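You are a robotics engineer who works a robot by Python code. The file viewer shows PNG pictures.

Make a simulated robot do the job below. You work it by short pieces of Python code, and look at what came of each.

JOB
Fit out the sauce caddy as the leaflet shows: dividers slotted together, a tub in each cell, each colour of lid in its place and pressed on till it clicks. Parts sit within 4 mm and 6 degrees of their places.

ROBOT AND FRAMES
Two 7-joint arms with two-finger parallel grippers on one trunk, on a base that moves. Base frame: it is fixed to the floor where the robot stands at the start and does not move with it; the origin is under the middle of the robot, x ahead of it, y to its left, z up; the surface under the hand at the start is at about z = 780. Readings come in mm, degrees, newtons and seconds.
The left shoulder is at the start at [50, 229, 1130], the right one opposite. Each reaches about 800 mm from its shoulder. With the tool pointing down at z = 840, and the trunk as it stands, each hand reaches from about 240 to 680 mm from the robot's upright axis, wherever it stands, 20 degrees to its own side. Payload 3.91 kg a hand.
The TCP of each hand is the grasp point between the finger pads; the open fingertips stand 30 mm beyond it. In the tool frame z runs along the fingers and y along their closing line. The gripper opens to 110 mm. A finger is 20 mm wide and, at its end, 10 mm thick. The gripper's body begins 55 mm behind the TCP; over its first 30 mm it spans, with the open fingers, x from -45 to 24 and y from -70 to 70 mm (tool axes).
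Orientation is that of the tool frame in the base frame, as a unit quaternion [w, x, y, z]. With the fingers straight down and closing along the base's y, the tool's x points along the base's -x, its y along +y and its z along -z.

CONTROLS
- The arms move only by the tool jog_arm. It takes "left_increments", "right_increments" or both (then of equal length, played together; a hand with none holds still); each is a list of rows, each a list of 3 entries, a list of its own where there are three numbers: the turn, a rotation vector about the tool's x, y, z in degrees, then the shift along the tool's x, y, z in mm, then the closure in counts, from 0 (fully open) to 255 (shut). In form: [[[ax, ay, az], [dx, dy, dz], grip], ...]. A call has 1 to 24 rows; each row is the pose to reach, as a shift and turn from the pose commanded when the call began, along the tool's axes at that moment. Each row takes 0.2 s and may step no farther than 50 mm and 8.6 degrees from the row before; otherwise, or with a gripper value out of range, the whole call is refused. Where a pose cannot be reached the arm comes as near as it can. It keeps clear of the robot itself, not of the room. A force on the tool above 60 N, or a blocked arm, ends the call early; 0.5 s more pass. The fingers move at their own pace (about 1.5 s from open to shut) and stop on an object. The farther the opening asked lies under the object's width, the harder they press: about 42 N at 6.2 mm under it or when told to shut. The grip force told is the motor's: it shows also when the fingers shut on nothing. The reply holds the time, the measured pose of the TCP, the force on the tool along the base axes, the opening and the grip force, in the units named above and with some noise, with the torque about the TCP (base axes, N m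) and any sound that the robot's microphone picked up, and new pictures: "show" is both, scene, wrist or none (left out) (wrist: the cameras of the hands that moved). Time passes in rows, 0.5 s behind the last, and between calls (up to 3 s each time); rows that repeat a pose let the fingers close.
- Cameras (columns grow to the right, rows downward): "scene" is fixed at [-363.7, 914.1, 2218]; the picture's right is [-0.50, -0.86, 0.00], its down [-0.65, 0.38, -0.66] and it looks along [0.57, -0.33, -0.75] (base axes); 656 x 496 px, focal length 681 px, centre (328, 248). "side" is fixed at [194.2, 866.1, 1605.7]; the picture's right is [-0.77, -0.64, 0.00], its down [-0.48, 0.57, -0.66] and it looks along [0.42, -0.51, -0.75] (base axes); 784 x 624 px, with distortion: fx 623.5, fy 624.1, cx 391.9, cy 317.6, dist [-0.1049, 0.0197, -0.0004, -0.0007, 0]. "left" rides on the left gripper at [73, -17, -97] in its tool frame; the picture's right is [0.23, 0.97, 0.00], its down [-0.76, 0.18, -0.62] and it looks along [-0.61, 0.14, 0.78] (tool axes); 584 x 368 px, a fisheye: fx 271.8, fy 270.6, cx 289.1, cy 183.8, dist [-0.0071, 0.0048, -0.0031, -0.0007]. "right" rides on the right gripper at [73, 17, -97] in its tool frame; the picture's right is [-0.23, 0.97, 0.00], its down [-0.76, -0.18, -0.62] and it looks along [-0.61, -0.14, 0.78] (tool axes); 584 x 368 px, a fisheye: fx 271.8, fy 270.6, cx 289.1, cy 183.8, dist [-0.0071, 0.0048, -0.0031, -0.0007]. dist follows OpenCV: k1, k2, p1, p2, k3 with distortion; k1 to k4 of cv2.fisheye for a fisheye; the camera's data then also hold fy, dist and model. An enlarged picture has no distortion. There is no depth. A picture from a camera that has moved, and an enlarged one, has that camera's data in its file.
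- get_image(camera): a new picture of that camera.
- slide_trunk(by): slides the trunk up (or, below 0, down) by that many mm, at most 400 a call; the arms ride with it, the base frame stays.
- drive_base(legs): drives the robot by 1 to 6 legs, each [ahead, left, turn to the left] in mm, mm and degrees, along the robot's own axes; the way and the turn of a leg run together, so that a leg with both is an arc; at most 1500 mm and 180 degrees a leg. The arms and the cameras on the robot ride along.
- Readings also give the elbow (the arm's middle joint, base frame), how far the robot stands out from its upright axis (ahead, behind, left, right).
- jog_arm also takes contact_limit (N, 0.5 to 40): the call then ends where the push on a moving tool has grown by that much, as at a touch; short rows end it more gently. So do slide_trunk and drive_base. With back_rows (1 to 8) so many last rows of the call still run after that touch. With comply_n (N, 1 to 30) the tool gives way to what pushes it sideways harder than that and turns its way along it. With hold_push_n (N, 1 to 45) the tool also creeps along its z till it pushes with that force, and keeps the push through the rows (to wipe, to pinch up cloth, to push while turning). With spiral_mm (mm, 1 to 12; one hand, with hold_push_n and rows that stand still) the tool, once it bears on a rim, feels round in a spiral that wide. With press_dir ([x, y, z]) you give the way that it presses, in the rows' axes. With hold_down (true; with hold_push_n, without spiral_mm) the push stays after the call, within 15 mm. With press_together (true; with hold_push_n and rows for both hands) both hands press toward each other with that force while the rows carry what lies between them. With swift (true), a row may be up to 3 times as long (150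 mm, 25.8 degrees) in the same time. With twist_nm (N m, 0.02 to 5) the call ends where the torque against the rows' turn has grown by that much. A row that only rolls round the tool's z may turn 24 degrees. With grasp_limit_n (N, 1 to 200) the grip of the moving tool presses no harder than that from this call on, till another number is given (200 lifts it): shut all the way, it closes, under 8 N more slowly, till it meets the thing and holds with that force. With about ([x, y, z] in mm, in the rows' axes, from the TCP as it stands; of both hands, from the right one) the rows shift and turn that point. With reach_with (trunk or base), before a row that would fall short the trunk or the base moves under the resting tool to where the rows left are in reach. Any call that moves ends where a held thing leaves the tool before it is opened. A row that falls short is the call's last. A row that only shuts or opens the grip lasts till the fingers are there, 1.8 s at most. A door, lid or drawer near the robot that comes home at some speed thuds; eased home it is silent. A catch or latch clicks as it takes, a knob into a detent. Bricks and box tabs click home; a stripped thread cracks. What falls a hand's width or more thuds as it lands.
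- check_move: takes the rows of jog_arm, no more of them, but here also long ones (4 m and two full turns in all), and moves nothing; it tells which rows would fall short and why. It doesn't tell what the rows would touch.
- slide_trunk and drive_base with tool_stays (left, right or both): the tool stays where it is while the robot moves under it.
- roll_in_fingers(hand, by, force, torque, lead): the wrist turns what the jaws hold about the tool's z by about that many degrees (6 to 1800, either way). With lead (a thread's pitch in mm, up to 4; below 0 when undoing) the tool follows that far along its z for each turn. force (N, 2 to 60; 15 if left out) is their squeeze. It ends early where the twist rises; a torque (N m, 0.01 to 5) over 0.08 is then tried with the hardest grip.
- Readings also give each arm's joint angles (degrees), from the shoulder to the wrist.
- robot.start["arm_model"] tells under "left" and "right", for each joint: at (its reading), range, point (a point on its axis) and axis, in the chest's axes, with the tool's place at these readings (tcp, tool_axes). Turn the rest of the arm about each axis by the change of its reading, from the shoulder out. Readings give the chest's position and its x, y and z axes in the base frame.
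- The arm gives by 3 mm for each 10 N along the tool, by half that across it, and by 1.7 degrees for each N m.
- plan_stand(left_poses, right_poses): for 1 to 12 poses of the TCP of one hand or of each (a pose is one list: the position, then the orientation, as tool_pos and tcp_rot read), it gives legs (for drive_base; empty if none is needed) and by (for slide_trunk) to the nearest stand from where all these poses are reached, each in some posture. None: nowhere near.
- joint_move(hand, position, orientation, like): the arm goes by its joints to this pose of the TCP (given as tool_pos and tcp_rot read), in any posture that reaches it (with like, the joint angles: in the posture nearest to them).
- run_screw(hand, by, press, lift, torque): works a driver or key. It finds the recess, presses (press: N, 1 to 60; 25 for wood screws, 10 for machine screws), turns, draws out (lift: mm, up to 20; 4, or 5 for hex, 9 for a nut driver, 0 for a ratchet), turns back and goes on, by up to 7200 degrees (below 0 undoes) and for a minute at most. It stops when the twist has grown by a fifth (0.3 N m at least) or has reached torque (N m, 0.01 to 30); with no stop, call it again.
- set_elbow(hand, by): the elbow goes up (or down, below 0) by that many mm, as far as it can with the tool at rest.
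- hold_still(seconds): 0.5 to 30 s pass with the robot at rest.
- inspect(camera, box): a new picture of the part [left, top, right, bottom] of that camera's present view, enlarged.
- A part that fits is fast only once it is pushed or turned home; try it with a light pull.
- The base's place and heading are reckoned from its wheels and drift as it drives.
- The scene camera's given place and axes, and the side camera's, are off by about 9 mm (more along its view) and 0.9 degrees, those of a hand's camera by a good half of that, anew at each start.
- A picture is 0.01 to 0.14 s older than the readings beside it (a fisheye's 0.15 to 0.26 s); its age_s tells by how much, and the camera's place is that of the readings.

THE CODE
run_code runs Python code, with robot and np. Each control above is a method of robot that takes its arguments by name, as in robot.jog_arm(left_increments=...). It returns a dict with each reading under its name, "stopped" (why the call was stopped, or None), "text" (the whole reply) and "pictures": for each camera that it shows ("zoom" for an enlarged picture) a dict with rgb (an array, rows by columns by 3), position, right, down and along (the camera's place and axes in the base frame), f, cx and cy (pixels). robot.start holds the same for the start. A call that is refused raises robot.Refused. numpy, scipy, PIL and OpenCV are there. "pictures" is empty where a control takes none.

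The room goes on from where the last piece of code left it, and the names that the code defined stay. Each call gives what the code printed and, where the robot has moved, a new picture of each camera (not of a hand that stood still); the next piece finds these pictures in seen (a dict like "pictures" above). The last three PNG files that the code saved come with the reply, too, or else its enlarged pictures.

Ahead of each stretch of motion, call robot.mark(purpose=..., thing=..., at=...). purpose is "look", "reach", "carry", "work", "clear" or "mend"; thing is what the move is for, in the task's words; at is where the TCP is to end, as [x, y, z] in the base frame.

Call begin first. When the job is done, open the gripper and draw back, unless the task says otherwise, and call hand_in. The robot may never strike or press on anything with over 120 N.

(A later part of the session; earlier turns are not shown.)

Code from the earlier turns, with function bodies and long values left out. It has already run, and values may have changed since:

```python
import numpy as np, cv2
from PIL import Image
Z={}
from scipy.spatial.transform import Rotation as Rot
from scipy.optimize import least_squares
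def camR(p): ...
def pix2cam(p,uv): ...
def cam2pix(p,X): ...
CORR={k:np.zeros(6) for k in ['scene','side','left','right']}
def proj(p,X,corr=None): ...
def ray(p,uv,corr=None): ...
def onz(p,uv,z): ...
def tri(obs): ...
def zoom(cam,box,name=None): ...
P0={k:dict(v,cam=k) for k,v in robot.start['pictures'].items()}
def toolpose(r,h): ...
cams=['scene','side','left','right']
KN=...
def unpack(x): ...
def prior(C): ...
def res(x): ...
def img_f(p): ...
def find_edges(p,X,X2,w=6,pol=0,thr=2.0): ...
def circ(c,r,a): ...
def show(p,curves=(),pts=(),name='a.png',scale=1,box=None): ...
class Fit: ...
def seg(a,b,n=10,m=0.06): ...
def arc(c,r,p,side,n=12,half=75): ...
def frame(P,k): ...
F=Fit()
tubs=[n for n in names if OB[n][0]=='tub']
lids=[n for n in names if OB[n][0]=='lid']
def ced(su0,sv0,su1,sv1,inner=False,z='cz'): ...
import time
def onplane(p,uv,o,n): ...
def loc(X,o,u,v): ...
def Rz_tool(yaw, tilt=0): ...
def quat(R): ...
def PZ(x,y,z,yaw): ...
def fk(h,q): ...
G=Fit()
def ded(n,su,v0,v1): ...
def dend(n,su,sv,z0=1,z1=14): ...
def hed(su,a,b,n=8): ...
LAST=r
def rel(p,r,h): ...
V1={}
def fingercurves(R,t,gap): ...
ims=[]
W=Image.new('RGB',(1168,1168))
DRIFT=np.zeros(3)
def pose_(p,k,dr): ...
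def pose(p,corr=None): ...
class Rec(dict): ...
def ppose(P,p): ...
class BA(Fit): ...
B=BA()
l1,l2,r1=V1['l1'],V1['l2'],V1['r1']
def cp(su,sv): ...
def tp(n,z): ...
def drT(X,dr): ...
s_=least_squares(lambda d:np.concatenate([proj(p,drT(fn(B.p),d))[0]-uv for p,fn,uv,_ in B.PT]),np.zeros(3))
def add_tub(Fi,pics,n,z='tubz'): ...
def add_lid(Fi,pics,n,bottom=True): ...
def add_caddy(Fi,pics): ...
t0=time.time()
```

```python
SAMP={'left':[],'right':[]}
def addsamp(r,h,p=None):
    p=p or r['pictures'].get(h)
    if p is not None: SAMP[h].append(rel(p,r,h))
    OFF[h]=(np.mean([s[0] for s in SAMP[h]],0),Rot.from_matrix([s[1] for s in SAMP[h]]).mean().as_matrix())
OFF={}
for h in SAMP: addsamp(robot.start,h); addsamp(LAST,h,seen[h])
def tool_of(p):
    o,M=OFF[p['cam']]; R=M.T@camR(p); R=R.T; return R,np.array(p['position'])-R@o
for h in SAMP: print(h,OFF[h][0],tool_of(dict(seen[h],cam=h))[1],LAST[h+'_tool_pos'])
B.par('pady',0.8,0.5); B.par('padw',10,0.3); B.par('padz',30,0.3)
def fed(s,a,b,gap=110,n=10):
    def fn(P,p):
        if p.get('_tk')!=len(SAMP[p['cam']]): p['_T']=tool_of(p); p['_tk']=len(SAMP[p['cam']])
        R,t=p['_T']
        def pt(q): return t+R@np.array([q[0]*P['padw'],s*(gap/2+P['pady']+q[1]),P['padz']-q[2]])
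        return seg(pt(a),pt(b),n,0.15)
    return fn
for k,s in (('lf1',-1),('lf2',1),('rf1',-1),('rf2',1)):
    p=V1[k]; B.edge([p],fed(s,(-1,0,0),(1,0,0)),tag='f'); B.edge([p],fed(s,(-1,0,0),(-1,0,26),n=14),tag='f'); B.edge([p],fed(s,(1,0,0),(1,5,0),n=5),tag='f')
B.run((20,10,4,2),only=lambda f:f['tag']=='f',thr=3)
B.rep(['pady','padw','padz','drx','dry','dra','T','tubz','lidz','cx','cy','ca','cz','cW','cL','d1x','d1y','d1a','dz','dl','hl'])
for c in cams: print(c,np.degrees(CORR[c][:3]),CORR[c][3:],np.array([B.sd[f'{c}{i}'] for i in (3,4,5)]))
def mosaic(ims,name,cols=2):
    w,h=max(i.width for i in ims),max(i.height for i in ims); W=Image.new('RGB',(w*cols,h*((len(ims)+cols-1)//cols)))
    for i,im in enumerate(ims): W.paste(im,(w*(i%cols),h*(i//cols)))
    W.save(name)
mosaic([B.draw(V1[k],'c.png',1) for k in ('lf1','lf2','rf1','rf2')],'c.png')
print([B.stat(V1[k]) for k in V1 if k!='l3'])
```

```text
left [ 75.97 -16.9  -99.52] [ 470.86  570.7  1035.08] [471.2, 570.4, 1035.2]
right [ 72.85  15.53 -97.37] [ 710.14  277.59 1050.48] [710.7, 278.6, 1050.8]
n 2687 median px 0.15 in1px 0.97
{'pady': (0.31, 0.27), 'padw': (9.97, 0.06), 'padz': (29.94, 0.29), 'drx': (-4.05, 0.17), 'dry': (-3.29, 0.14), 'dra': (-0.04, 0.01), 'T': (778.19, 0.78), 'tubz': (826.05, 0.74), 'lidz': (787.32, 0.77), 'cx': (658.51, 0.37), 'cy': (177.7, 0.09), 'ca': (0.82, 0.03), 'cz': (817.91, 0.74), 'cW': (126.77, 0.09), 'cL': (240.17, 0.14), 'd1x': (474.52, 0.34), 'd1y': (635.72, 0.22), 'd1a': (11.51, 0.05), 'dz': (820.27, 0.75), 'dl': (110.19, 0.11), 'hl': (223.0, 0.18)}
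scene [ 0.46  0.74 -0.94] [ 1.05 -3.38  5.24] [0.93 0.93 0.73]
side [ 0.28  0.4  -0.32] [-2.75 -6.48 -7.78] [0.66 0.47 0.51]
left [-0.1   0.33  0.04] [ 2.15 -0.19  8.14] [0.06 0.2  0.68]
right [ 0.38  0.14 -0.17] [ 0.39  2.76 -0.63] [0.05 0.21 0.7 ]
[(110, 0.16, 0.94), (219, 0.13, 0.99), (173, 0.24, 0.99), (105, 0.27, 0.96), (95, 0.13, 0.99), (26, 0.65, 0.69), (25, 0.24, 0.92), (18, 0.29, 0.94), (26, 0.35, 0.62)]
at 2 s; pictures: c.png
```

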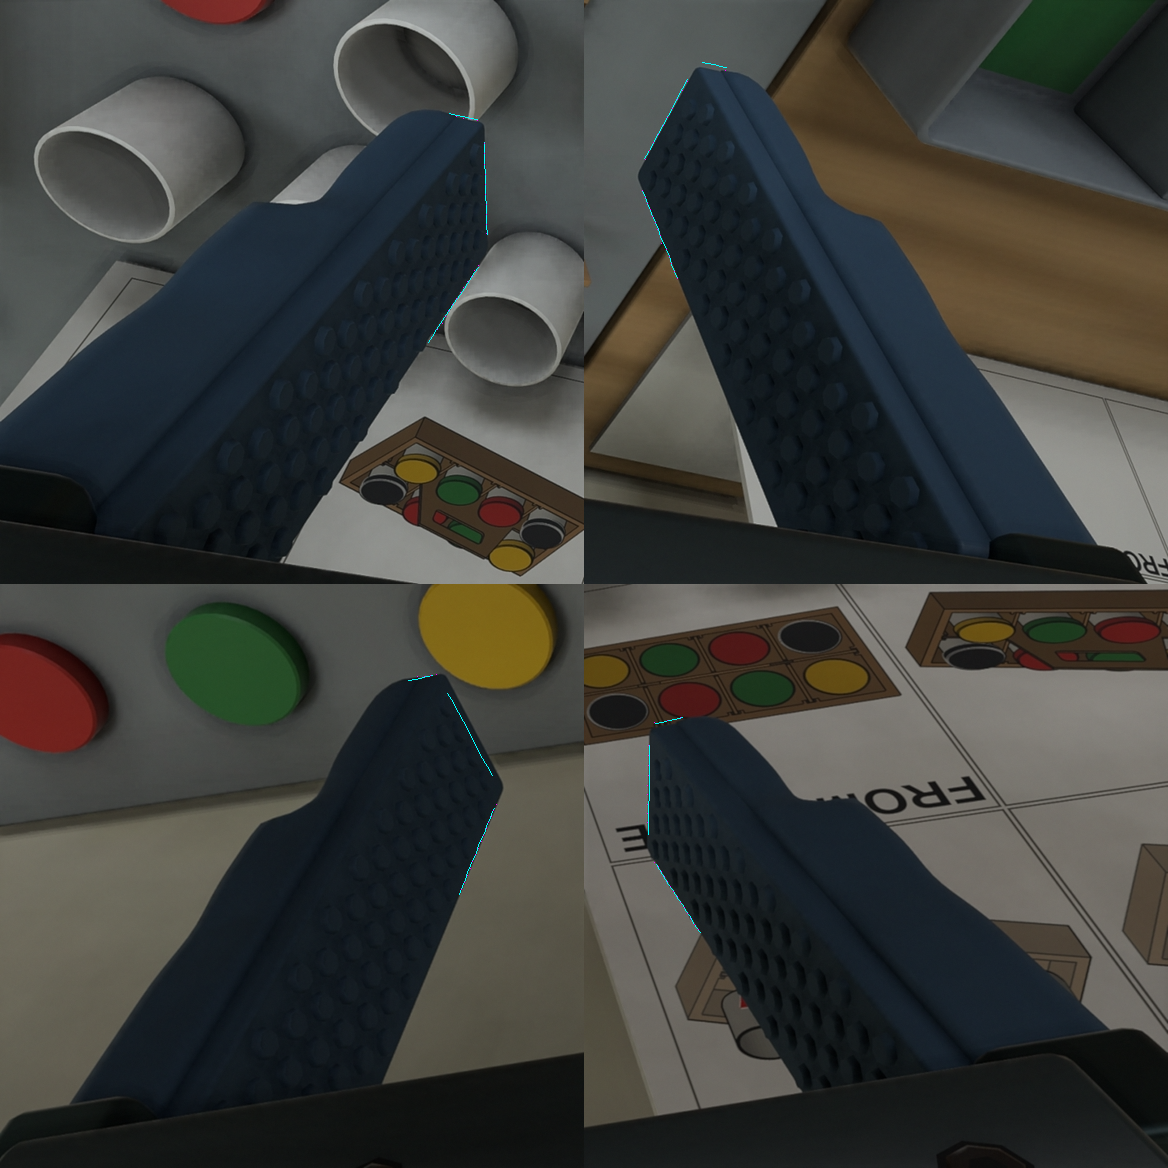

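```python
for f in B.F:
    if f['tag']=='f': f['sig']=2.0
def cnt(gap): return int(round(np.clip(255*(1-gap/110),0,255)))
def yaw_of(R): return float(np.degrees(np.arctan2(-R[1,0],-R[0,0])))
CMD={}; GRIP={'left':0,'right':0}; ACT={}
for h in SAMP: ACT[h]=tool_of(dict(seen[h],cam=h)); CMD[h]=(ACT[h][0].copy(),ACT[h][1].copy())
def polyline(pts,rad):
    pts=[np.array(p,float) for p in pts]; out=[pts[0]]
    for i in range(1,len(pts)-1):
        a,b,c=pts[i-1],pts[i],pts[i+1]; r=rad[i-1] if np.ndim(rad) else rad
        la,lc=np.linalg.norm(b-a),np.linalg.norm(c-b)
        ra=min(r,la*(1 if i==1 else 0.5)); rc=min(r,lc*(1 if i==len(pts)-2 else 0.5))
        p0=b+(a-b)*ra/max(la,1e-9); p2=b+(c-b)*rc/max(lc,1e-9)
        for t in np.linspace(0,1,16): out.append((1-t)**2*p0+2*t*(1-t)*b+t*t*p2)
    out.append(pts[-1]); out=np.array(out); s=np.r_[0,np.cumsum(np.linalg.norm(np.diff(out,axis=0),axis=1))]
    return out,s
def sstep(x,k=0.25):
    x=np.clip(x,0,1); v=1/(1-k)
    return np.where(x<k,v*x*x/(2*k),np.where(x>1-k,1-v*(1-x)**2/(2*k),v*(x-k/2)))
def plan(h,way,R1=None,gap=None,rad=45,vmax=42,n=None,rwin=(0,1),gwin=(0,0.8),k=0.28,nmin=2,grip=None):
    """rows of (R,t,grip) from the commanded pose through way; rwin/gwin: part of the time for the turn / the fingers"""
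    R0,t0=CMD[h]; R1=R0 if R1 is None else R1
    out,s=polyline([t0]+list(way),rad); L=s[-1]; rv=Rot.from_matrix(R1@R0.T).as_rotvec(); ang=np.degrees(np.linalg.norm(rv))
    n=max(n or 0,nmin,int(np.ceil(L/(1-k)/vmax)),int(np.ceil(ang/0.8/8.3/(rwin[1]-rwin[0]))))
    g1=grip if grip is not None else (GRIP[h] if gap is None else cnt(gap)); rows=[]
    for i in range(1,n+1):
        x=i/n; d=sstep(x,k)*L; t=np.array([np.interp(d,s,out[:,j]) for j in range(3)])
        R=Rot.from_rotvec(rv*sstep((x-rwin[0])/(rwin[1]-rwin[0]),0.2)).as_matrix()@R0
        rows.append((R,t,int(round(GRIP[h]+(g1-GRIP[h])*np.clip((x-gwin[0])/(gwin[1]-gwin[0]),0,1)))))
    return rows
def incs(h,rows):
    R0,t0=CMD[h]
    return [[[float(v) for v in np.degrees(Rot.from_matrix(R0.T@R).as_rotvec())],[float(v) for v in R0.T@(t-t0)],int(g)] for R,t,g in rows]
def both(fl,fr):
    n=max(len(fl(None)),len(fr(None))); return dict(left=fl(n),right=fr(n))
def chk(**rows):
    r=robot.check_move(**{h+'_increments':incs(h,rw) for h,rw in rows.items()}); print(r['text']); return r
LOG=[]
def go(left=None,right=None,verbose=True,**kw):
    global LAST
    rows={h:v for h,v in (('left',left),('right',right)) if v}
    r=robot.jog_arm(show='wrist',**{h+'_increments':incs(h,rw) for h,rw in rows.items()},**kw); LAST=r
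    for h,rw in rows.items():
        p=r['pictures'].get(h)
        if p is not None: addsamp(r,h); ACT[h]=tool_of(dict(p,cam=h))
        else: ACT[h]=toolpose(r,h)
        GRIP[h]=rw[-1][2]
        if r['stopped'] is None and not any(k in kw for k in('hold_push_n','comply_n')): CMD[h]=(rw[-1][0],rw[-1][1])
        else: CMD[h]=(rw[-1][0],ACT[h][1].copy())
        R,t=ACT[h]; e=np.degrees(Rot.from_matrix(R@rw[-1][0].T).as_rotvec())
        LOG.append((h,rw[-1],ACT[h],r[h+'_joint angles']))
        if verbose: print(h,'t',r['t'],'n',len(rw),'pos',t,'err',t-rw[-1][1],'roterr',e,'F',r[h+'_wrist_force'],'M',r[h+'_wrist_torque'],'gap',r[h+'_finger_gap'],r[h+'_finger_force'],'q',np.round(r[h+'_joint angles']).astype(int).tolist())
    extra=[l for l in r['text'].split('\n') if not l.startswith(('t:','left_','right_','trunk travel','robot x','stands out','chest'))]
    if r['stopped'] or extra: print('STOP:',r['stopped'],'|',extra)
    return r
P=B.p
RD=Rz_tool(P['d1a']+90)
mv=both(lambda n:plan('left',[[P['d1x'],P['d1y']-8,930],[P['d1x'],P['d1y'],875]],RD,gap=24,n=n,rwin=(0,0.95)),
        lambda n:plan('right',[[640,-90,985]],Rz_tool(10),gap=62,n=n))
print(len(mv['left'])); chk(**mv)
```

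```text
14
every row is in reach
at 2 s; pictures: scene, side
```

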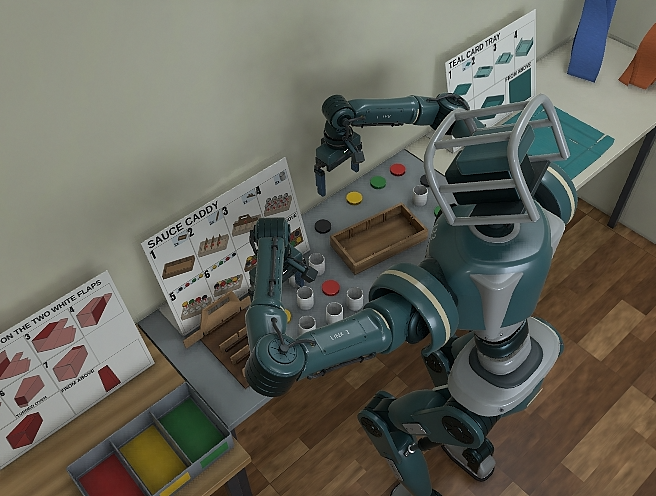

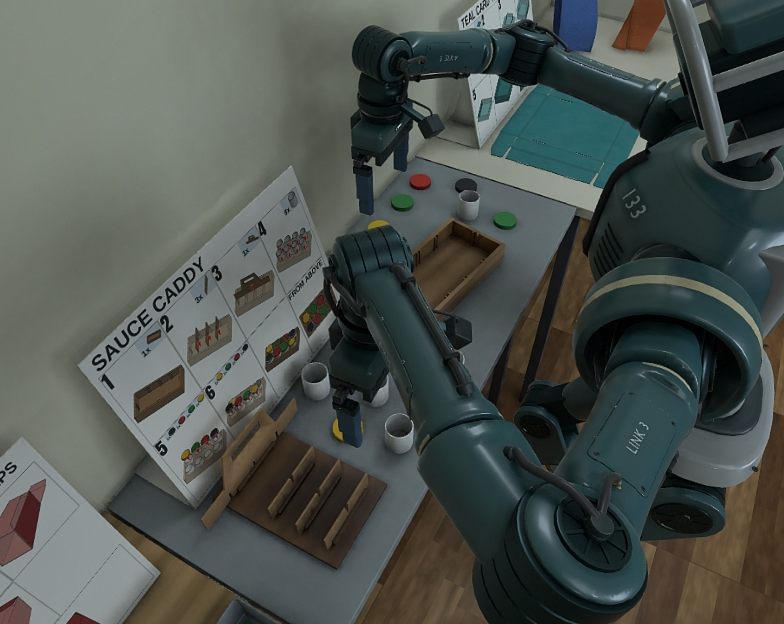

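```python
robot.mark(purpose='reach',thing='first short divider',at=[P['d1x'],P['d1y'],875])
r=go(**mv); print(r['text'])
V2={}
V2['l1']=zoom('left',[190,10,400,250],'a.png'); V2['r1']=zoom('right',[340,0,560,170],'b.png')
```

```text
left t 5.4 n 14 pos [473.11 638.07 873.56] err [-1.41  2.35 -1.44] roterr [ 0.12  0.2  -0.18] F [-0.2, -0.7, 0.1] M [-0.02, 0.01, 0.0] gap 24.8 0.0 q [-34, 106, 14, 120, 90, -65, 123]
right t 5.4 n 14 pos [640.13 -87.82 984.  ] err [ 0.13  2.18 -1.  ] roterr [ 0.06 -0.04 -0.01] F [0.0, -0.4, -0.3] M [0.0, 0.01, -0.02] gap 63.1 0.1 q [89, 89, -80, 129, -84, 97, -135]
STOP: None | ["left joints allow a turn about the tool's z of: [290.0, -50.0]", "right joints allow a turn about the tool's z of: [300.0, -30.0]"]
t: 5.4
left_tool_pos: [473.7, 636.2, 873.6]
left_tcp_rot: [0.0, 0.774, -0.633, -0.002]
left_wrist_force: [-0.2, -0.7, 0.1]
left_wrist_torque: [-0.02, 0.01, 0.0]
left_finger_gap: 24.8
left_finger_force: 0.0
left_joint angles: [-34.5, 105.7, 13.6, 120.4, 90.5, -64.9, 123.0]
left_elbow: [215.3, 714.3, 1192.1]
right_tool_pos: [641.5, -87.5, 985.0]
right_tcp_rot: [0.0, -0.087, 0.996, 0.001]
right_wrist_force: [0.0, -0.4, -0.3]
right_wrist_torque: [0.0, 0.01, -0.02]
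right_finger_gap: 63.1
right_finger_force: 0.1
right_joint angles: [89.4, 88.9, -79.8, 128.7, -84.0, 97.3, -134.6]
right_elbow: [453.6, -324.1, 1133.5]
left joints allow a turn about the tool's z of: [290.0, -50.0]
right joints allow a turn about the tool's z of: [300.0, -30.0]
trunk travel left (down, up): [-350.0, 153.0]
robot x, y, heading: [243.5, 177.3, 14.9]
stands out: [403.0, 295.0, 596.0, 601.0]
chest position: [241.1, 178.2, 1131.4]
chest axes: [[0.965, 0.2621, 0.0], [-0.2621, 0.965, 0.0], [0.0, 0.0, 1.0]]
at 5 s; pictures: scene, right, left, side, a.png, b.png
```

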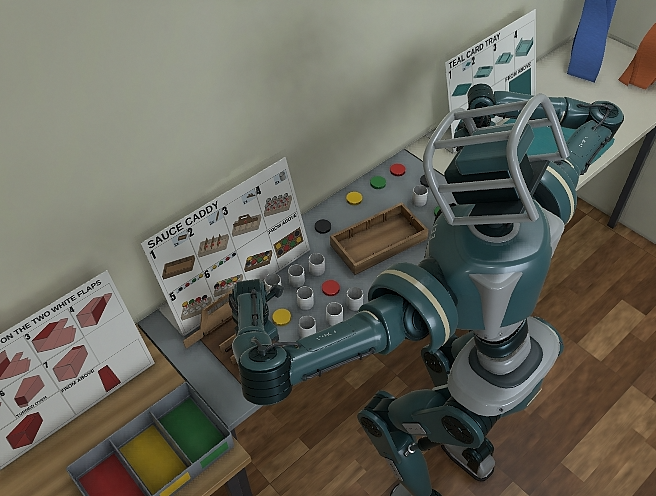

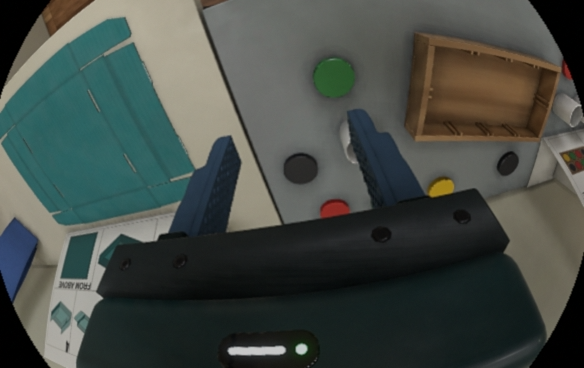

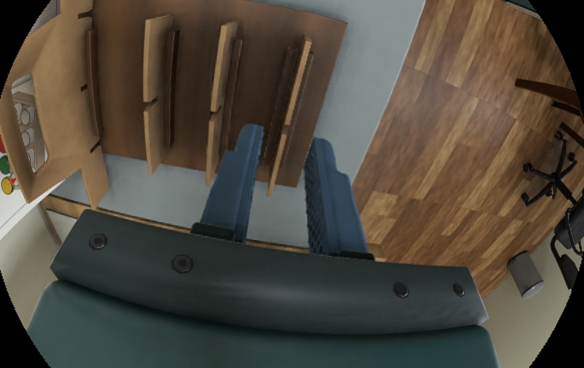

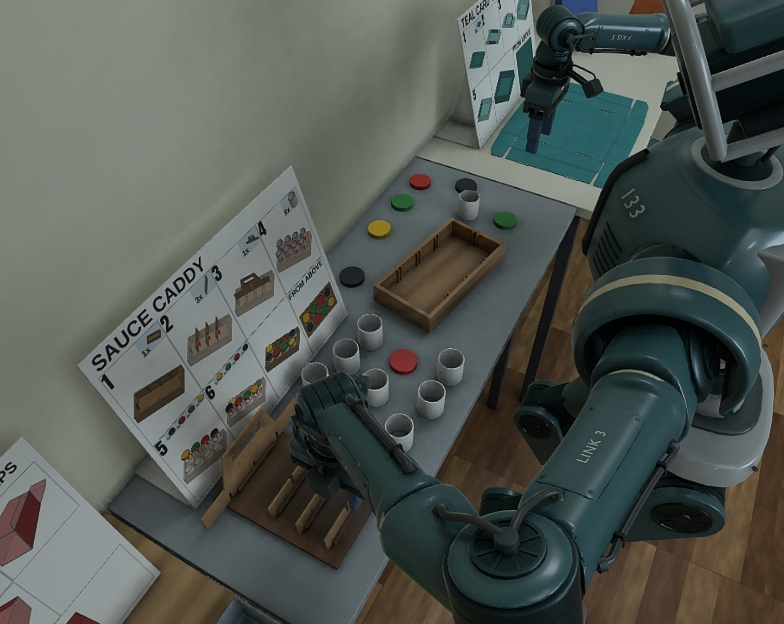

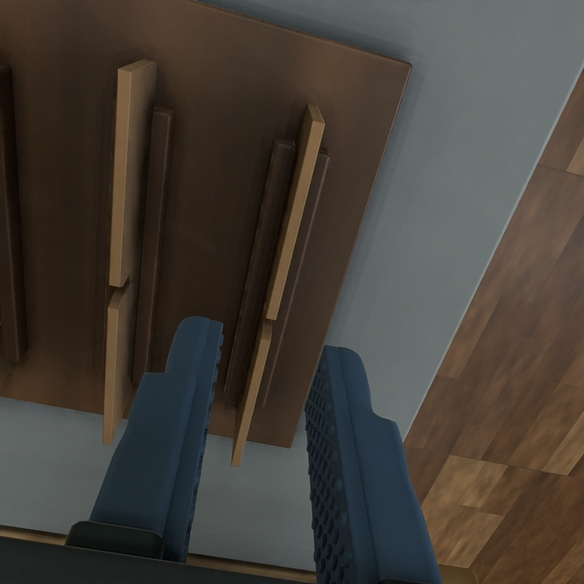

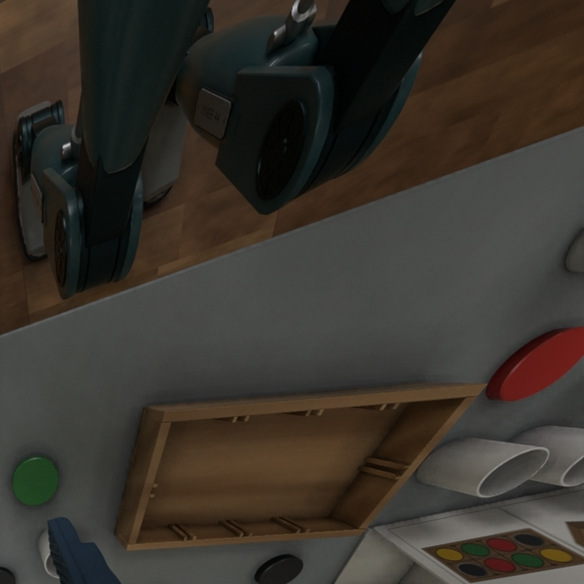

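```python
print(LAST['pictures']['left']['position'],V2['l1']['position'],seen['left']['position'])
V2['l1']=zoom('left',[190,10,400,230]); V2['l2']=zoom('left',[20,0,240,220]); V2['r1']=zoom('right',[400,25,570,180]); V2['r2']=zoom('right',[270,45,380,230])
print(V2['l1']['position'],tool_of(V2['l1'])[1],tool_of(V2['r1'])[1])
a,b=V2['l1'],V2['l2']
def dtop(n,sv):
    def fn(P,p):
        f=frame(P,n); return seg(f(-P['dt']/2,sv*P['dl']/2,P['dz']),f(P['dt']/2,sv*P['dl']/2,P['dz']),3,0.25)
    return fn
def add_div(Fi,p,n):
    for su in (1,-1):
        Fi.edge([p],ded(n,su,-1,-0.08),tag=n); Fi.edge([p],ded(n,su,0.08,1),tag=n)
    Fi.edge([p],dtop(n,1),tag=n); Fi.edge([p],dtop(n,-1),tag=n)
add_div(B,a,'d1'); add_div(B,a,'d2'); add_div(B,b,'d3')
add_caddy(B,[V2['r1']]); add_lid(B,[V2['r2']],'g2'); add_lid(B,[V2['r2']],'k2'); add_lid(B,[V2['r1']],'k1')
new=lambda V:(lambda f:any(f['p'] is q for q in V.values()))
for f in B.F:
    if new(V2)(f): X_,X2_=f['fn'](B.p,f['p']); f['uv'],f['n'],f['ok']=find_edges(f['p'],X_,X2_,4)
mosaic([B.draw(V2[k],'c.png',1) for k in V2],'c.png')
```

```text
[504.6 567.6 972.8] [504.6 567.6 972.8] [504.6 567.6 972.8]
[504.6 567.6 972.8] [473.11 638.07 873.56] [640.13 -87.82 984.  ]
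at 5 s; pictures: c.png
```

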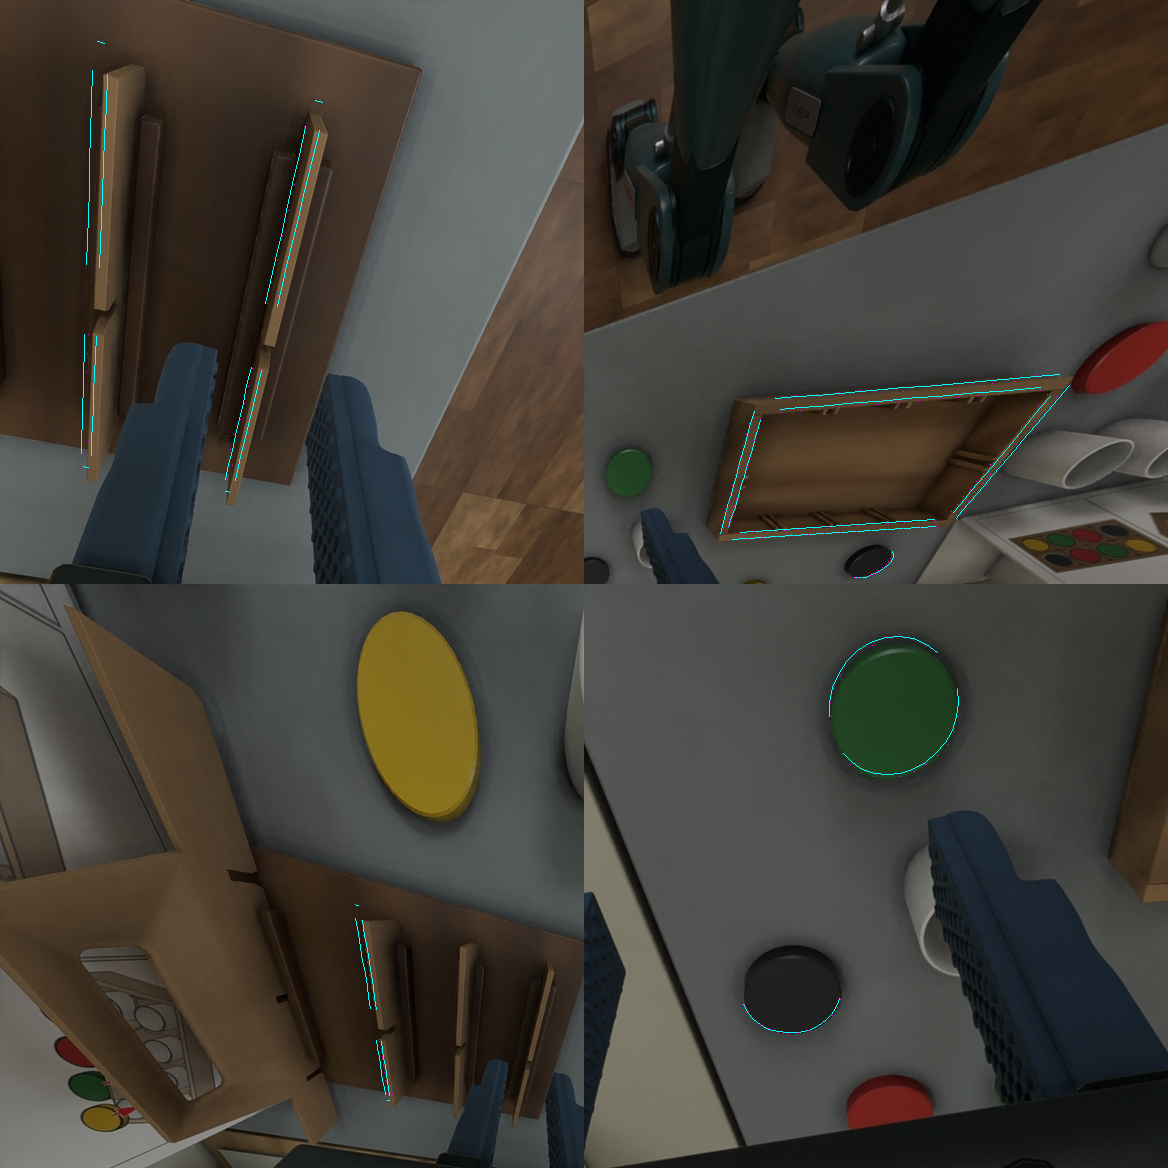

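```python
import copy
keep=dict(B.p)
def dpt(n,su,sv): return lambda P: frame(P,n)(su*P['dt']/2,sv*P['dl']/2,P['dz'])
def dmid(n,sv): return lambda P: frame(P,n)(0,sv*P['dl']/2,P['dz'])
print([V2[k]['age_s'] for k in V2],[V1[k]['age_s'] for k in V1])
tmp=[(V2['l1'],dmid('d1',-1),(319,125)),(V2['l1'],dmid('d1',1),(230,505)),(V2['l1'],dmid('d2',-1),(110,73)),(V2['l1'],dmid('d2',1),(91,481)),
     (V2['r1'],cp(-1,-1),(744-584,409)),(V2['r1'],cp(1,-1),(719-584,540)),(V2['r1'],cp(-1,1),(1071-584,380))]
Image.fromarray(V2['l1']['rgb']).resize((1168,1168),Image.LANCZOS).save('a.png')
z=zoom('right',[400,25,570,150]); Image.fromarray(z['rgb']).resize((1168,1168),Image.LANCZOS).save('b.png')
```

```text
[0.187, 0.224, 0.187, 0.224] [0.162, 0.162, 0.162, 0.233, 0.233, 0.233, 0.162, 0.162, 0.233, 0.233]
at 5 s; pictures: a.png, b.png
```

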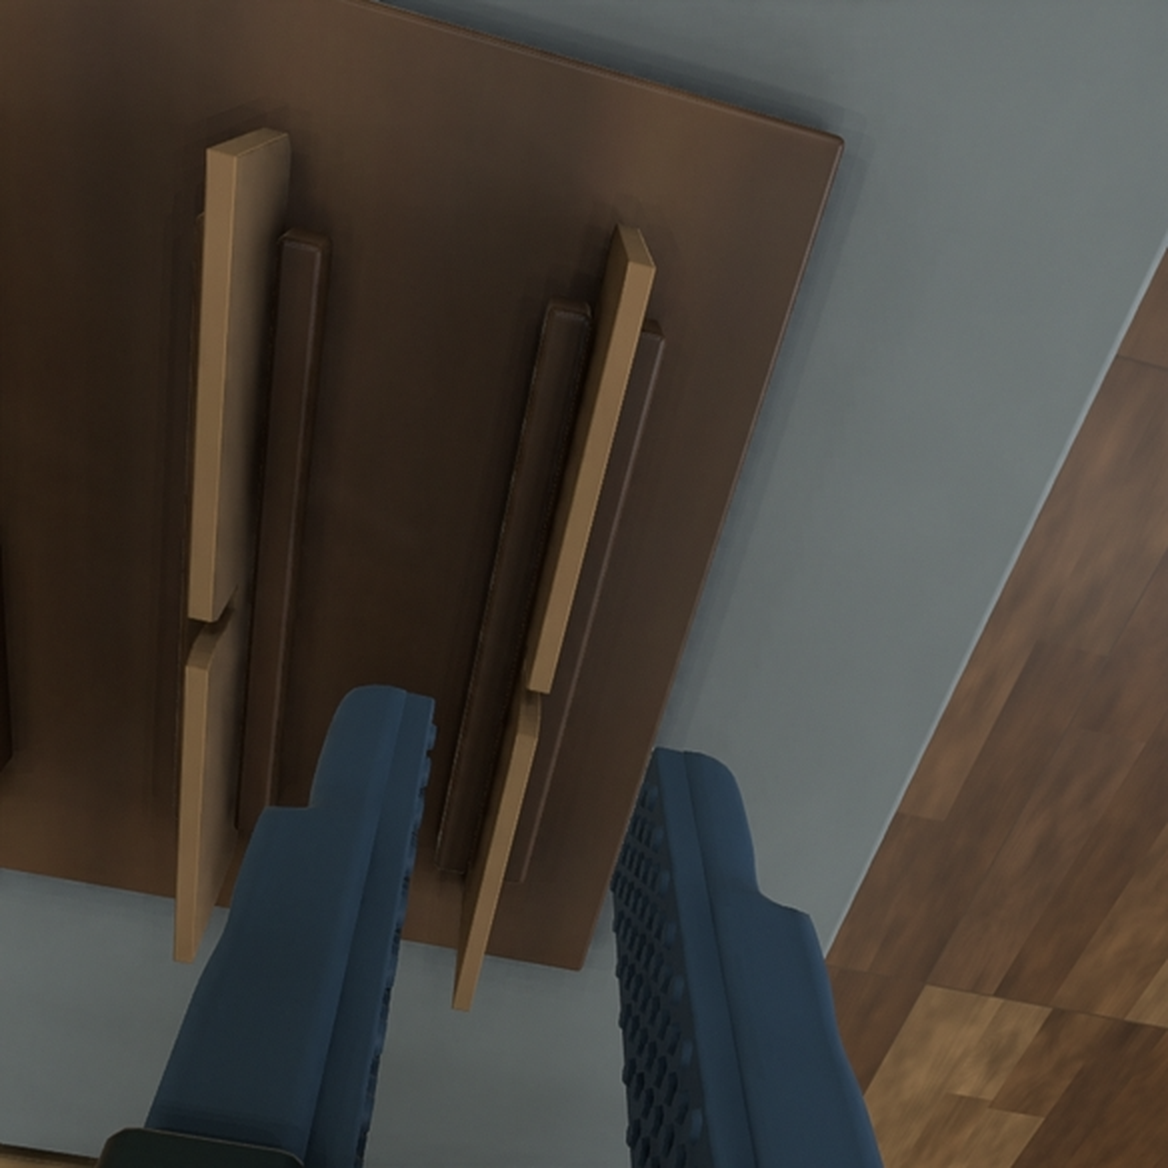

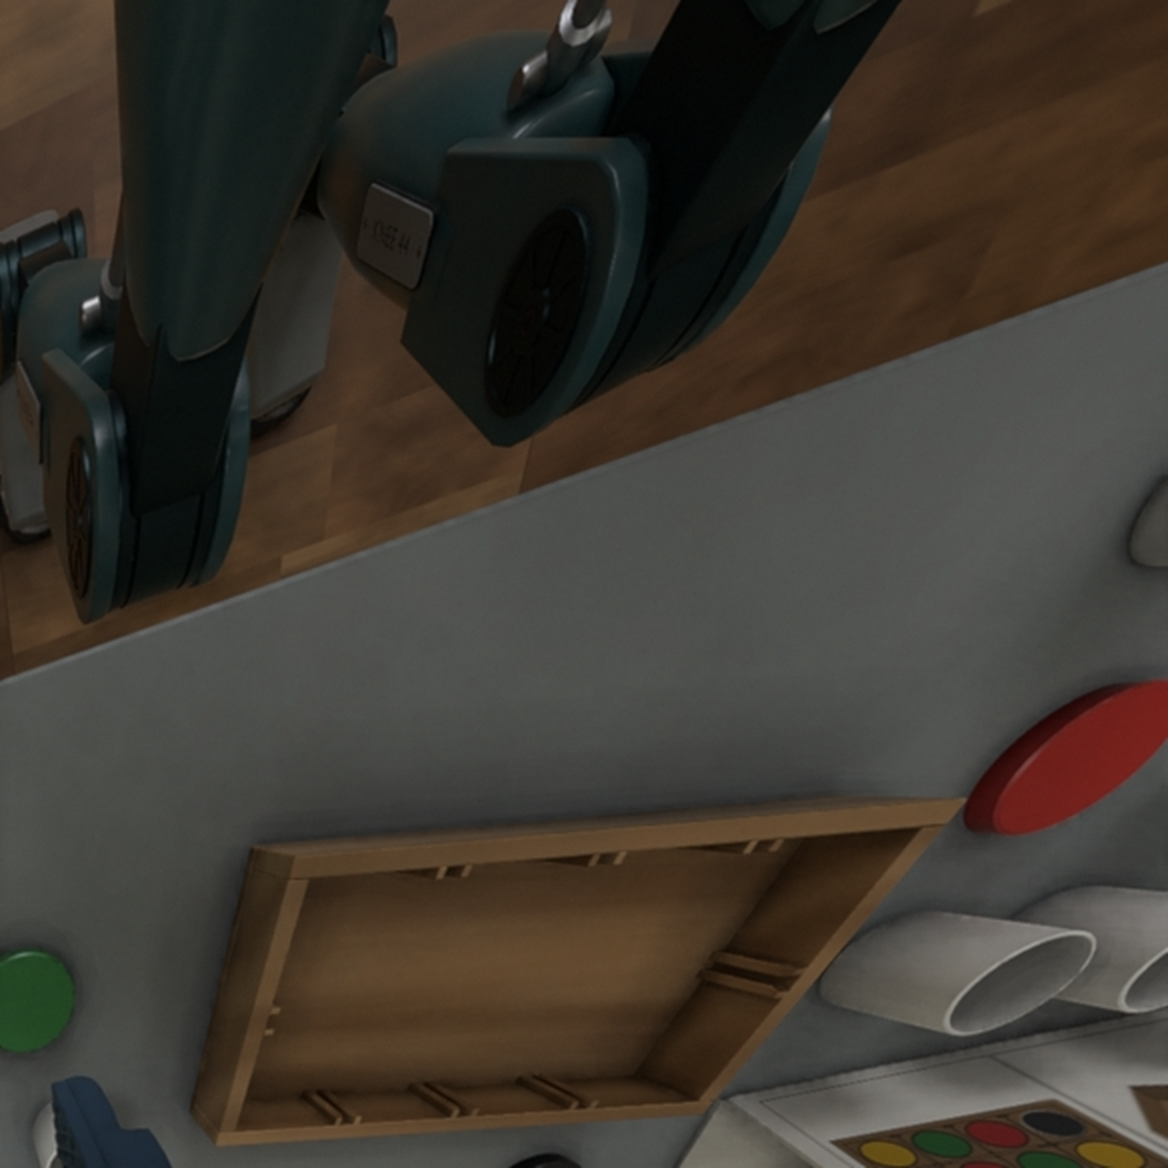

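```python
VOFF={}
def ppose(P,p):
    c=p['cam']; k=np.array([P[f'{c}{i}'] for i in range(6)]) if c+'0' in P else CORR[c]
    dr=[P['drx'],P['dry'],P['dra']] if ('drx' in P and (c in('scene','side') or p.get('ep')==0)) else DRIFT
    R,cc=pose_(p,k,dr); v=p.get('view')
    if v is not None:
        if v+'_0' in P:
            o=np.array([P[f'{v}_{i}'] for i in range(6)])
        else: o=VOFF.get(v,np.zeros(6))
        cc=cc+o[:3]; R=R@cv2.Rodrigues(np.radians(o[3:]))[0].T
    return R,cc
def pose(p,corr=None): return ppose({},p)
_s=BA.sync
def sync(s):
    _s(s)
    for k in s.p:
        if k.endswith('_0'): VOFF[k[:-2]]=np.array([s.p[f'{k[:-2]}_{i}'] for i in range(6)])
BA.sync=sync
def view(Fi,name,pics,st=0.3,sr=0.03):
    for p in pics: p['view']=name
    for i in range(6): Fi.par(f'{name}_{i}',0,st if i<3 else sr)
view(B,'v1l',[V1[k] for k in ('l1','l2','l3')],3,0.1); view(B,'v1r',[V1[k] for k in ('r1','r2','r3')],3,0.1)
view(B,'v2l',[V2['l1'],V2['l2']],1,0.05); view(B,'v2r',[V2['r1'],V2['r2']],1,0.05)
base=list(B.PT)
tmp=[(V2['l1'],dmid('d1',-1),(321.2,131.6)),(V2['l1'],dmid('d1',1),(230.8,504.6)),(V2['l1'],dmid('d2',-1),(110.7,75.7)),(V2['l1'],dmid('d2',1),(91.7,481)),
     (V2['r1'],cp(-1,-1),(147,427)),(V2['r1'],cp(1,-1),(109,573)),(V2['r1'],cp(-1,1),(483,399))]
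tmp=tmp[:4]+[(dict(z,view='v2r'),fn,uv) for _,fn,uv in tmp[4:]]
for p,fn,uv in tmp: print(proj(p,fn(B.p))[0]-uv); B.point(p,fn,uv,0.5)
allF=B.F; B.F=[f for f in allF if not new(V2)(f)]
B.run((2,),only=lambda f:False); B.F=allF
print([np.round(proj(p,fn(B.p))[0]-uv,1) for p,fn,uv in tmp]); B.PT=base
B.run((4,2),only=new(V2))
def rep():
    B.rep(['pady','padw','padz','drx','dry','dra','T','tubz','lidz','cx','cy','ca','cz','cW','cL','d1x','d1y','d1a','dz','dl','hl'])
    for c in cams: print(c,np.degrees(CORR[c][:3]),CORR[c][3:],np.array([B.sd[f'{c}{i}'] for i in (3,4,5)]))
    for v in VOFF: print(v,VOFF[v])
rep(); print([B.stat(V2[k]) for k in V2],[B.stat(V1[k]) for k in V1 if k!='l3'])
mosaic([B.draw(V2[k],'c.png',1) for k in V2],'c.png')
```

```text
[ -1.78 -29.7 ]
[ -2.66 -12.38]
[ -9.04 -32.78]
[ -5.43 -13.32]
[ 2.58 -2.52]
[-0.66 -0.67]
[ 8.14 -3.55]
n 2687 median px 0.12 in1px 0.97
[array([ 0. , -0.1]), array([0.1, 0.1]), array([-0.2,  0. ]), array([ 0.2, -0.1]), array([0.7, 0.4]), array([-1.4, -0.3]), array([0.4, 0.1])]
n 2961 median px 0.13 in1px 0.97
{'pady': (0.87, 0.27), 'padw': (9.92, 0.12), 'padz': (30.01, 0.29), 'drx': (-2.25, 0.78), 'dry': (-2.05, 0.77), 'dra': (-0.08, 0.04), 'T': (778.59, 0.8), 'tubz': (826.57, 0.77), 'lidz': (787.68, 0.8), 'cx': (658.73, 0.74), 'cy': (179.88, 0.7), 'ca': (1.15, 0.05), 'cz': (818.4, 0.77), 'cW': (126.76, 0.13), 'cL': (240.47, 0.23), 'd1x': (472.45, 0.75), 'd1y': (637.13, 0.8), 'd1a': (11.79, 0.06), 'dz': (820.67, 0.77), 'dl': (110.18, 0.14), 'hl': (223.02, 0.26)}
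scene [ 0.49  0.85 -0.62] [ 4.4  -2.59  3.25] [1.06 1.08 1.61]
side [ 0.26  0.52 -0.  ] [ 0.63 -4.46 -9.47] [0.76 0.56 0.98]
left [-0.28  0.11  0.28] [ 1.79 -0.38  6.15] [0.17 0.26 0.69]
right [ 0.29 -0.01  0.17] [-0.04  3.9  -2.17] [0.12 0.29 0.72]
v1l [ 0.28  2.68 -0.72 -0.03 -0.02 -0.08]
v1r [ 0.44  3.17 -1.24  0.02  0.04 -0.03]
v2l [ 0.19 -1.66 -0.44 -0.03 -0.02  0.05]
v2r [-0.24  1.03  1.5   0.09 -0.02 -0.03]
[(74, 0.09, 1.0), (123, 0.22, 0.97), (38, 0.09, 1.0), (39, 0.26, 1.0)] [(110, 0.08, 0.94), (219, 0.11, 0.99), (173, 0.17, 0.99), (105, 0.15, 0.96), (95, 0.1, 0.99), (26, 0.52, 0.73), (25, 0.46, 0.96), (18, 0.06, 0.94), (26, 0.44, 0.54)]
at 5 s; pictures: c.png
```

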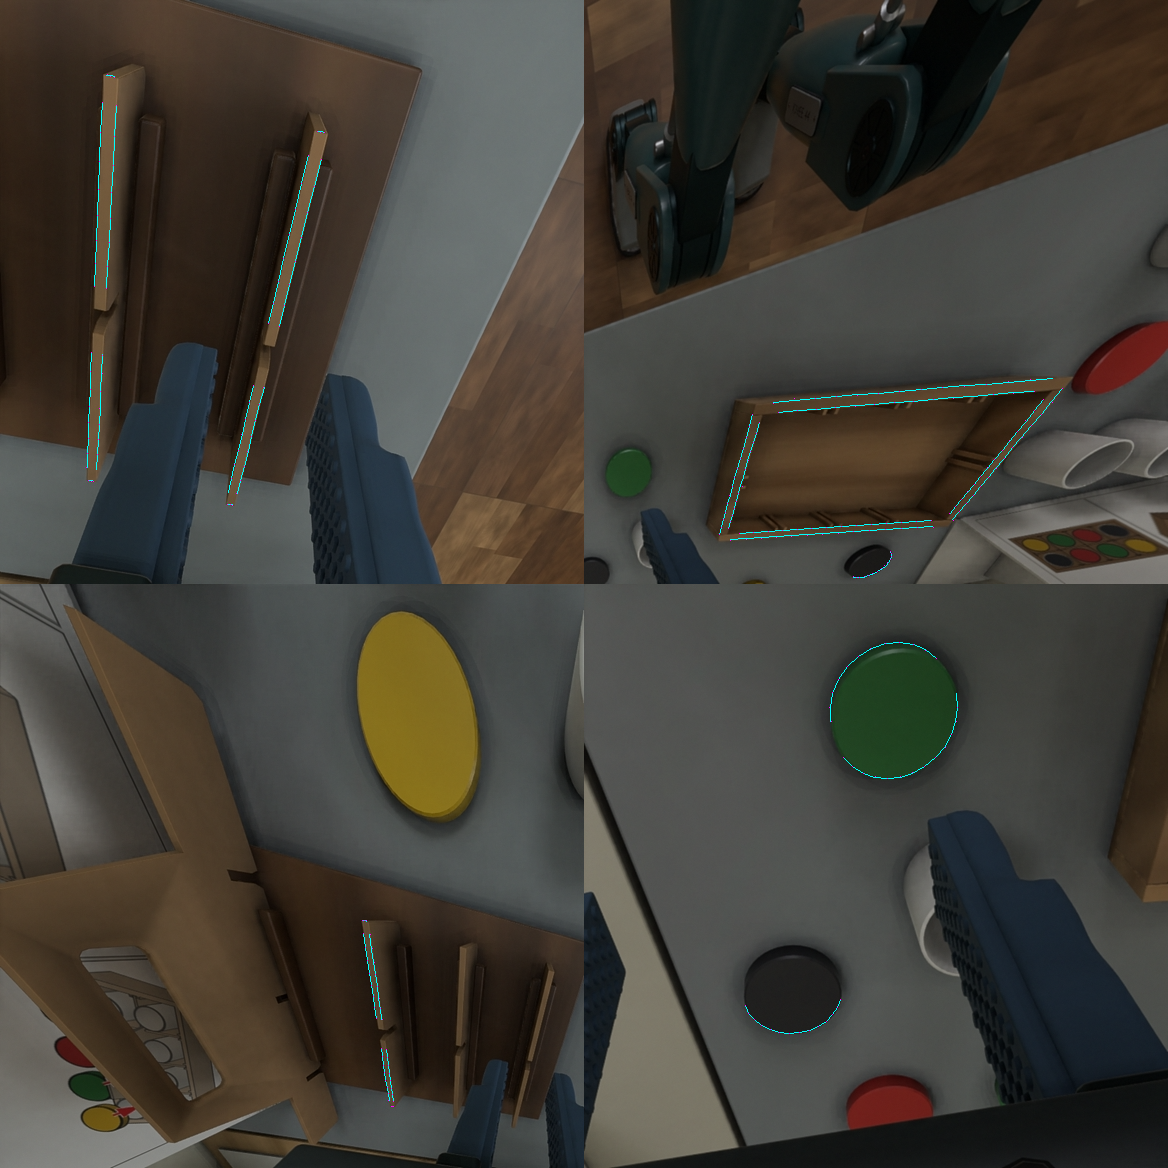

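```python
def sstep(x,k=0.25):
    x=np.clip(x,0,1); g=np.linspace(0,1,401); v=np.where(g<k,0.5-0.5*np.cos(np.pi*g/k),np.where(g>1-k,0.5-0.5*np.cos(np.pi*(1-g)/k),1.0))
    c=np.r_[0,np.cumsum((v[1:]+v[:-1])/2)]; return np.interp(x,g,c/c[-1])
def anchor(h): CMD[h]=(ACT[h][0].copy(),ACT[h][1].copy())
def shut(rows,g): return rows+[(rows[-1][0],rows[-1][1],g)]
def settle(rows): return rows+[rows[-1]]
anchor('left'); anchor('right'); P=B.p
tgt=[P['d1x'],P['d1y']+0.5,833]
robot.mark(purpose='reach',thing='first short divider',at=tgt)
r=go(left=shut(plan('left',[tgt],Rz_tool(P['d1a']+90),gap=14,n=4),255))
V3={'l1':zoom('left',[200,10,400,230],'a.png')}
```

```text
left t 7.1 n 5 pos [473.33 637.63 833.77] err [0.88 0.01 0.77] roterr [-0.13 -0.27  0.11] F [0.4, -1.3, -0.5] M [0.04, 0.0, 0.01] gap 2.3 41.2 q [-44, 108, 15, 118, 88, -56, 125]
STOP: None | ["left joints allow a turn about the tool's z of: [290.0, -40.0]"]
at 7 s; pictures: scene, left, side, a.png
```

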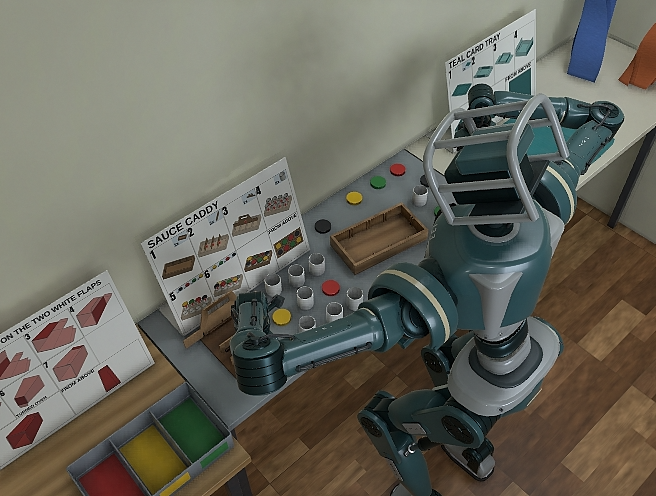

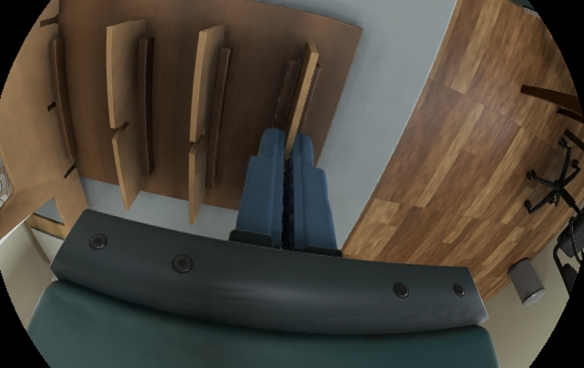

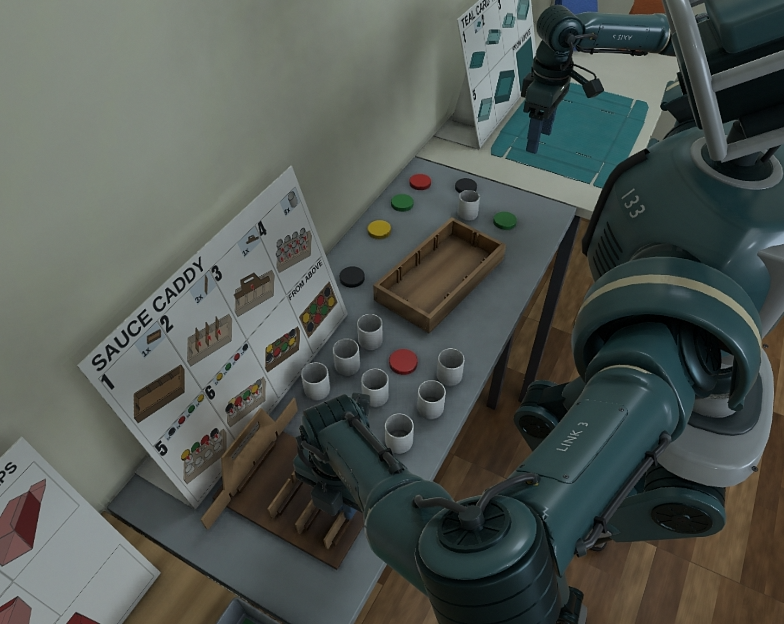

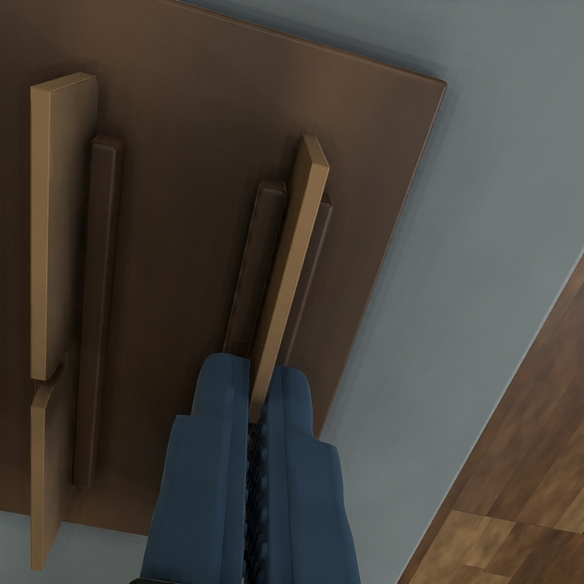

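```python
V3['l2']=zoom('left',[90,5,250,235]); view(B,'v3l',list(V3.values()),0.2,0.02)
add_div(B,V3['l2'],'d2'); add_div(B,V3['l2'],'d3'); add_div(B,V3['l1'],'d2')
B.run((6,3,2),only=new(V3)); rep(); print([B.stat(V3[k]) for k in V3])
# held plate in the tool frame: u along tool x, across y, top edge at z
def plate(P,p,k='g'):
    R,t=tool_of(p) if 'T' not in p else p['T']; 
    o=t+R@np.array([P[k+'u'],P[k+'v'],P[k+'w']])
    Q=R@cv2.Rodrigues(np.radians([P[k+'r'],P[k+'p'],P[k+'q']]))[0]
    if p.get('view') in VOFF: o=o+VOFF[p['view']][:3]
    return lambda u,v,w: o+Q@np.array([u,v,w])
def held_div(pics,w0,ws=(8,4,2),u0=0):
    Hf=BA()
    for n,v,s in (('gu',u0,3),('gv',0,0.5),('gw',w0,0.3),('gr',0,0.3),('gp',0,1),('gq',0,1)): Hf.par(n,v,s)
    def e(a,b,n=10): return lambda P,p:seg(plate(P,p)(*a),plate(P,p)(*b),n,0.1)
    for s in (1,-1): Hf.edge(pics,e((55,s*1.5,0),(12,s*1.5,0)))
    Hf.edge(pics,e((55,-1.5,0),(55,1.5,0),4)); Hf.edge(pics,e((55,1.5,1),(55,1.5,26),6)); Hf.edge(pics,e((55,-1.5,1),(55,-1.5,26),6))
    Hf.run(ws,thr=1.5); Hf.rep(Hf.p); return Hf
Hf=held_div([V3['l1']],ACT['left'][1][2]-B.p['dz']); Hf.draw(V3['l1'],'a.png',2)
P=B.p; fc=frame(P,'c')
pre=fc(0,-57,874); t=CMD['left'][1]
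rows=settle(plan('left',[[t[0],t[1],915],[pre[0],pre[1],915],pre],Rz_tool(P['ca']),rad=[32,40],rwin=(0.2,0.93),vmax=46,k=0.22))
print(len(rows),np.array([r_[1] for r_ in rows])[:6],[round(yaw_of(r_[0]),1) for r_ in rows]); chk(left=rows[:24])
```

```text
n 3070 median px 0.13 in1px 0.96
{'pady': (0.61, 0.26), 'padw': (9.8, 0.11), 'padz': (29.99, 0.29), 'drx': (-1.36, 0.63), 'dry': (-1.56, 0.5), 'dra': (-0.11, 0.04), 'T': (778.19, 0.74), 'tubz': (826.22, 0.71), 'lidz': (787.27, 0.74), 'cx': (659.7, 0.47), 'cy': (180.34, 0.39), 'ca': (1.18, 0.05), 'cz': (818.03, 0.71), 'cW': (126.83, 0.13), 'cL': (240.61, 0.22), 'd1x': (473.07, 0.24), 'd1y': (637.76, 0.41), 'd1a': (11.83, 0.06), 'dz': (820.35, 0.7), 'dl': (110.31, 0.14), 'hl': (223.14, 0.25)}
scene [ 0.5   0.89 -0.57] [ 5.35 -2.55  2.29] [1.03 1.07 1.49]
side [0.27 0.55 0.04] [  1.13  -4.17 -10.03] [0.73 0.55 0.89]
left [-0.32  0.09  0.32] [ 1.82 -0.5   5.82] [0.15 0.25 0.66]
right [ 0.28 -0.05  0.22] [-0.18  4.01 -1.86] [0.12 0.27 0.68]
v1l [ 1.27  3.35 -1.01 -0.   -0.03 -0.09]
v1r [ 1.11  3.79 -1.22  0.02  0.04 -0.06]
v2l [ 0.76 -0.75 -0.82 -0.02 -0.01  0.05]
v2r [ 0.6   1.4   1.45  0.09 -0.02 -0.05]
v3l [-0.07 -0.06 -0.04 -0.01 -0.    0.  ]
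[(35, 0.11, 0.97), (74, 0.11, 0.95)]
n 36 median px 0.10 in1px 1.00
{'gu': (-0.35, 0.08), 'gv': (0.06, 0.1), 'gw': (13.44, 0.3), 'gr': (0.01, 0.28), 'gp': (0.03, 0.41), 'gq': (-0.04, 0.15)}
22 [[472.45 637.63 834.48]
 [472.45 637.63 844.04]
 [472.45 637.63 866.17]
 [473.46 634.85 899.37]
 [484.75 604.05 915.  ]
 [498.27 567.16 915.  ]] [101.8, 101.8, 101.8, 101.8, 101.4, 98.3, 91.4, 83.2, 75.0, 66.8, 58.6, 50.4, 42.2, 34.0, 25.8, 17.6, 9.5, 3.5, 1.3, 1.2, 1.2, 1.2]
left hand would fall short: row 11, 12, 13, 14, 15, 16, 17, 18, 19, 20, 21, 22 (row 11: joint 1, 2 at its end (1 is at the shoulder); short by 6.0 mm and 1.0 degrees; another posture of the arm reaches the last pose; with reach_with the robot looks for a place from which the rows are in reach)
at 7 s; pictures: scene, side, a.png
```

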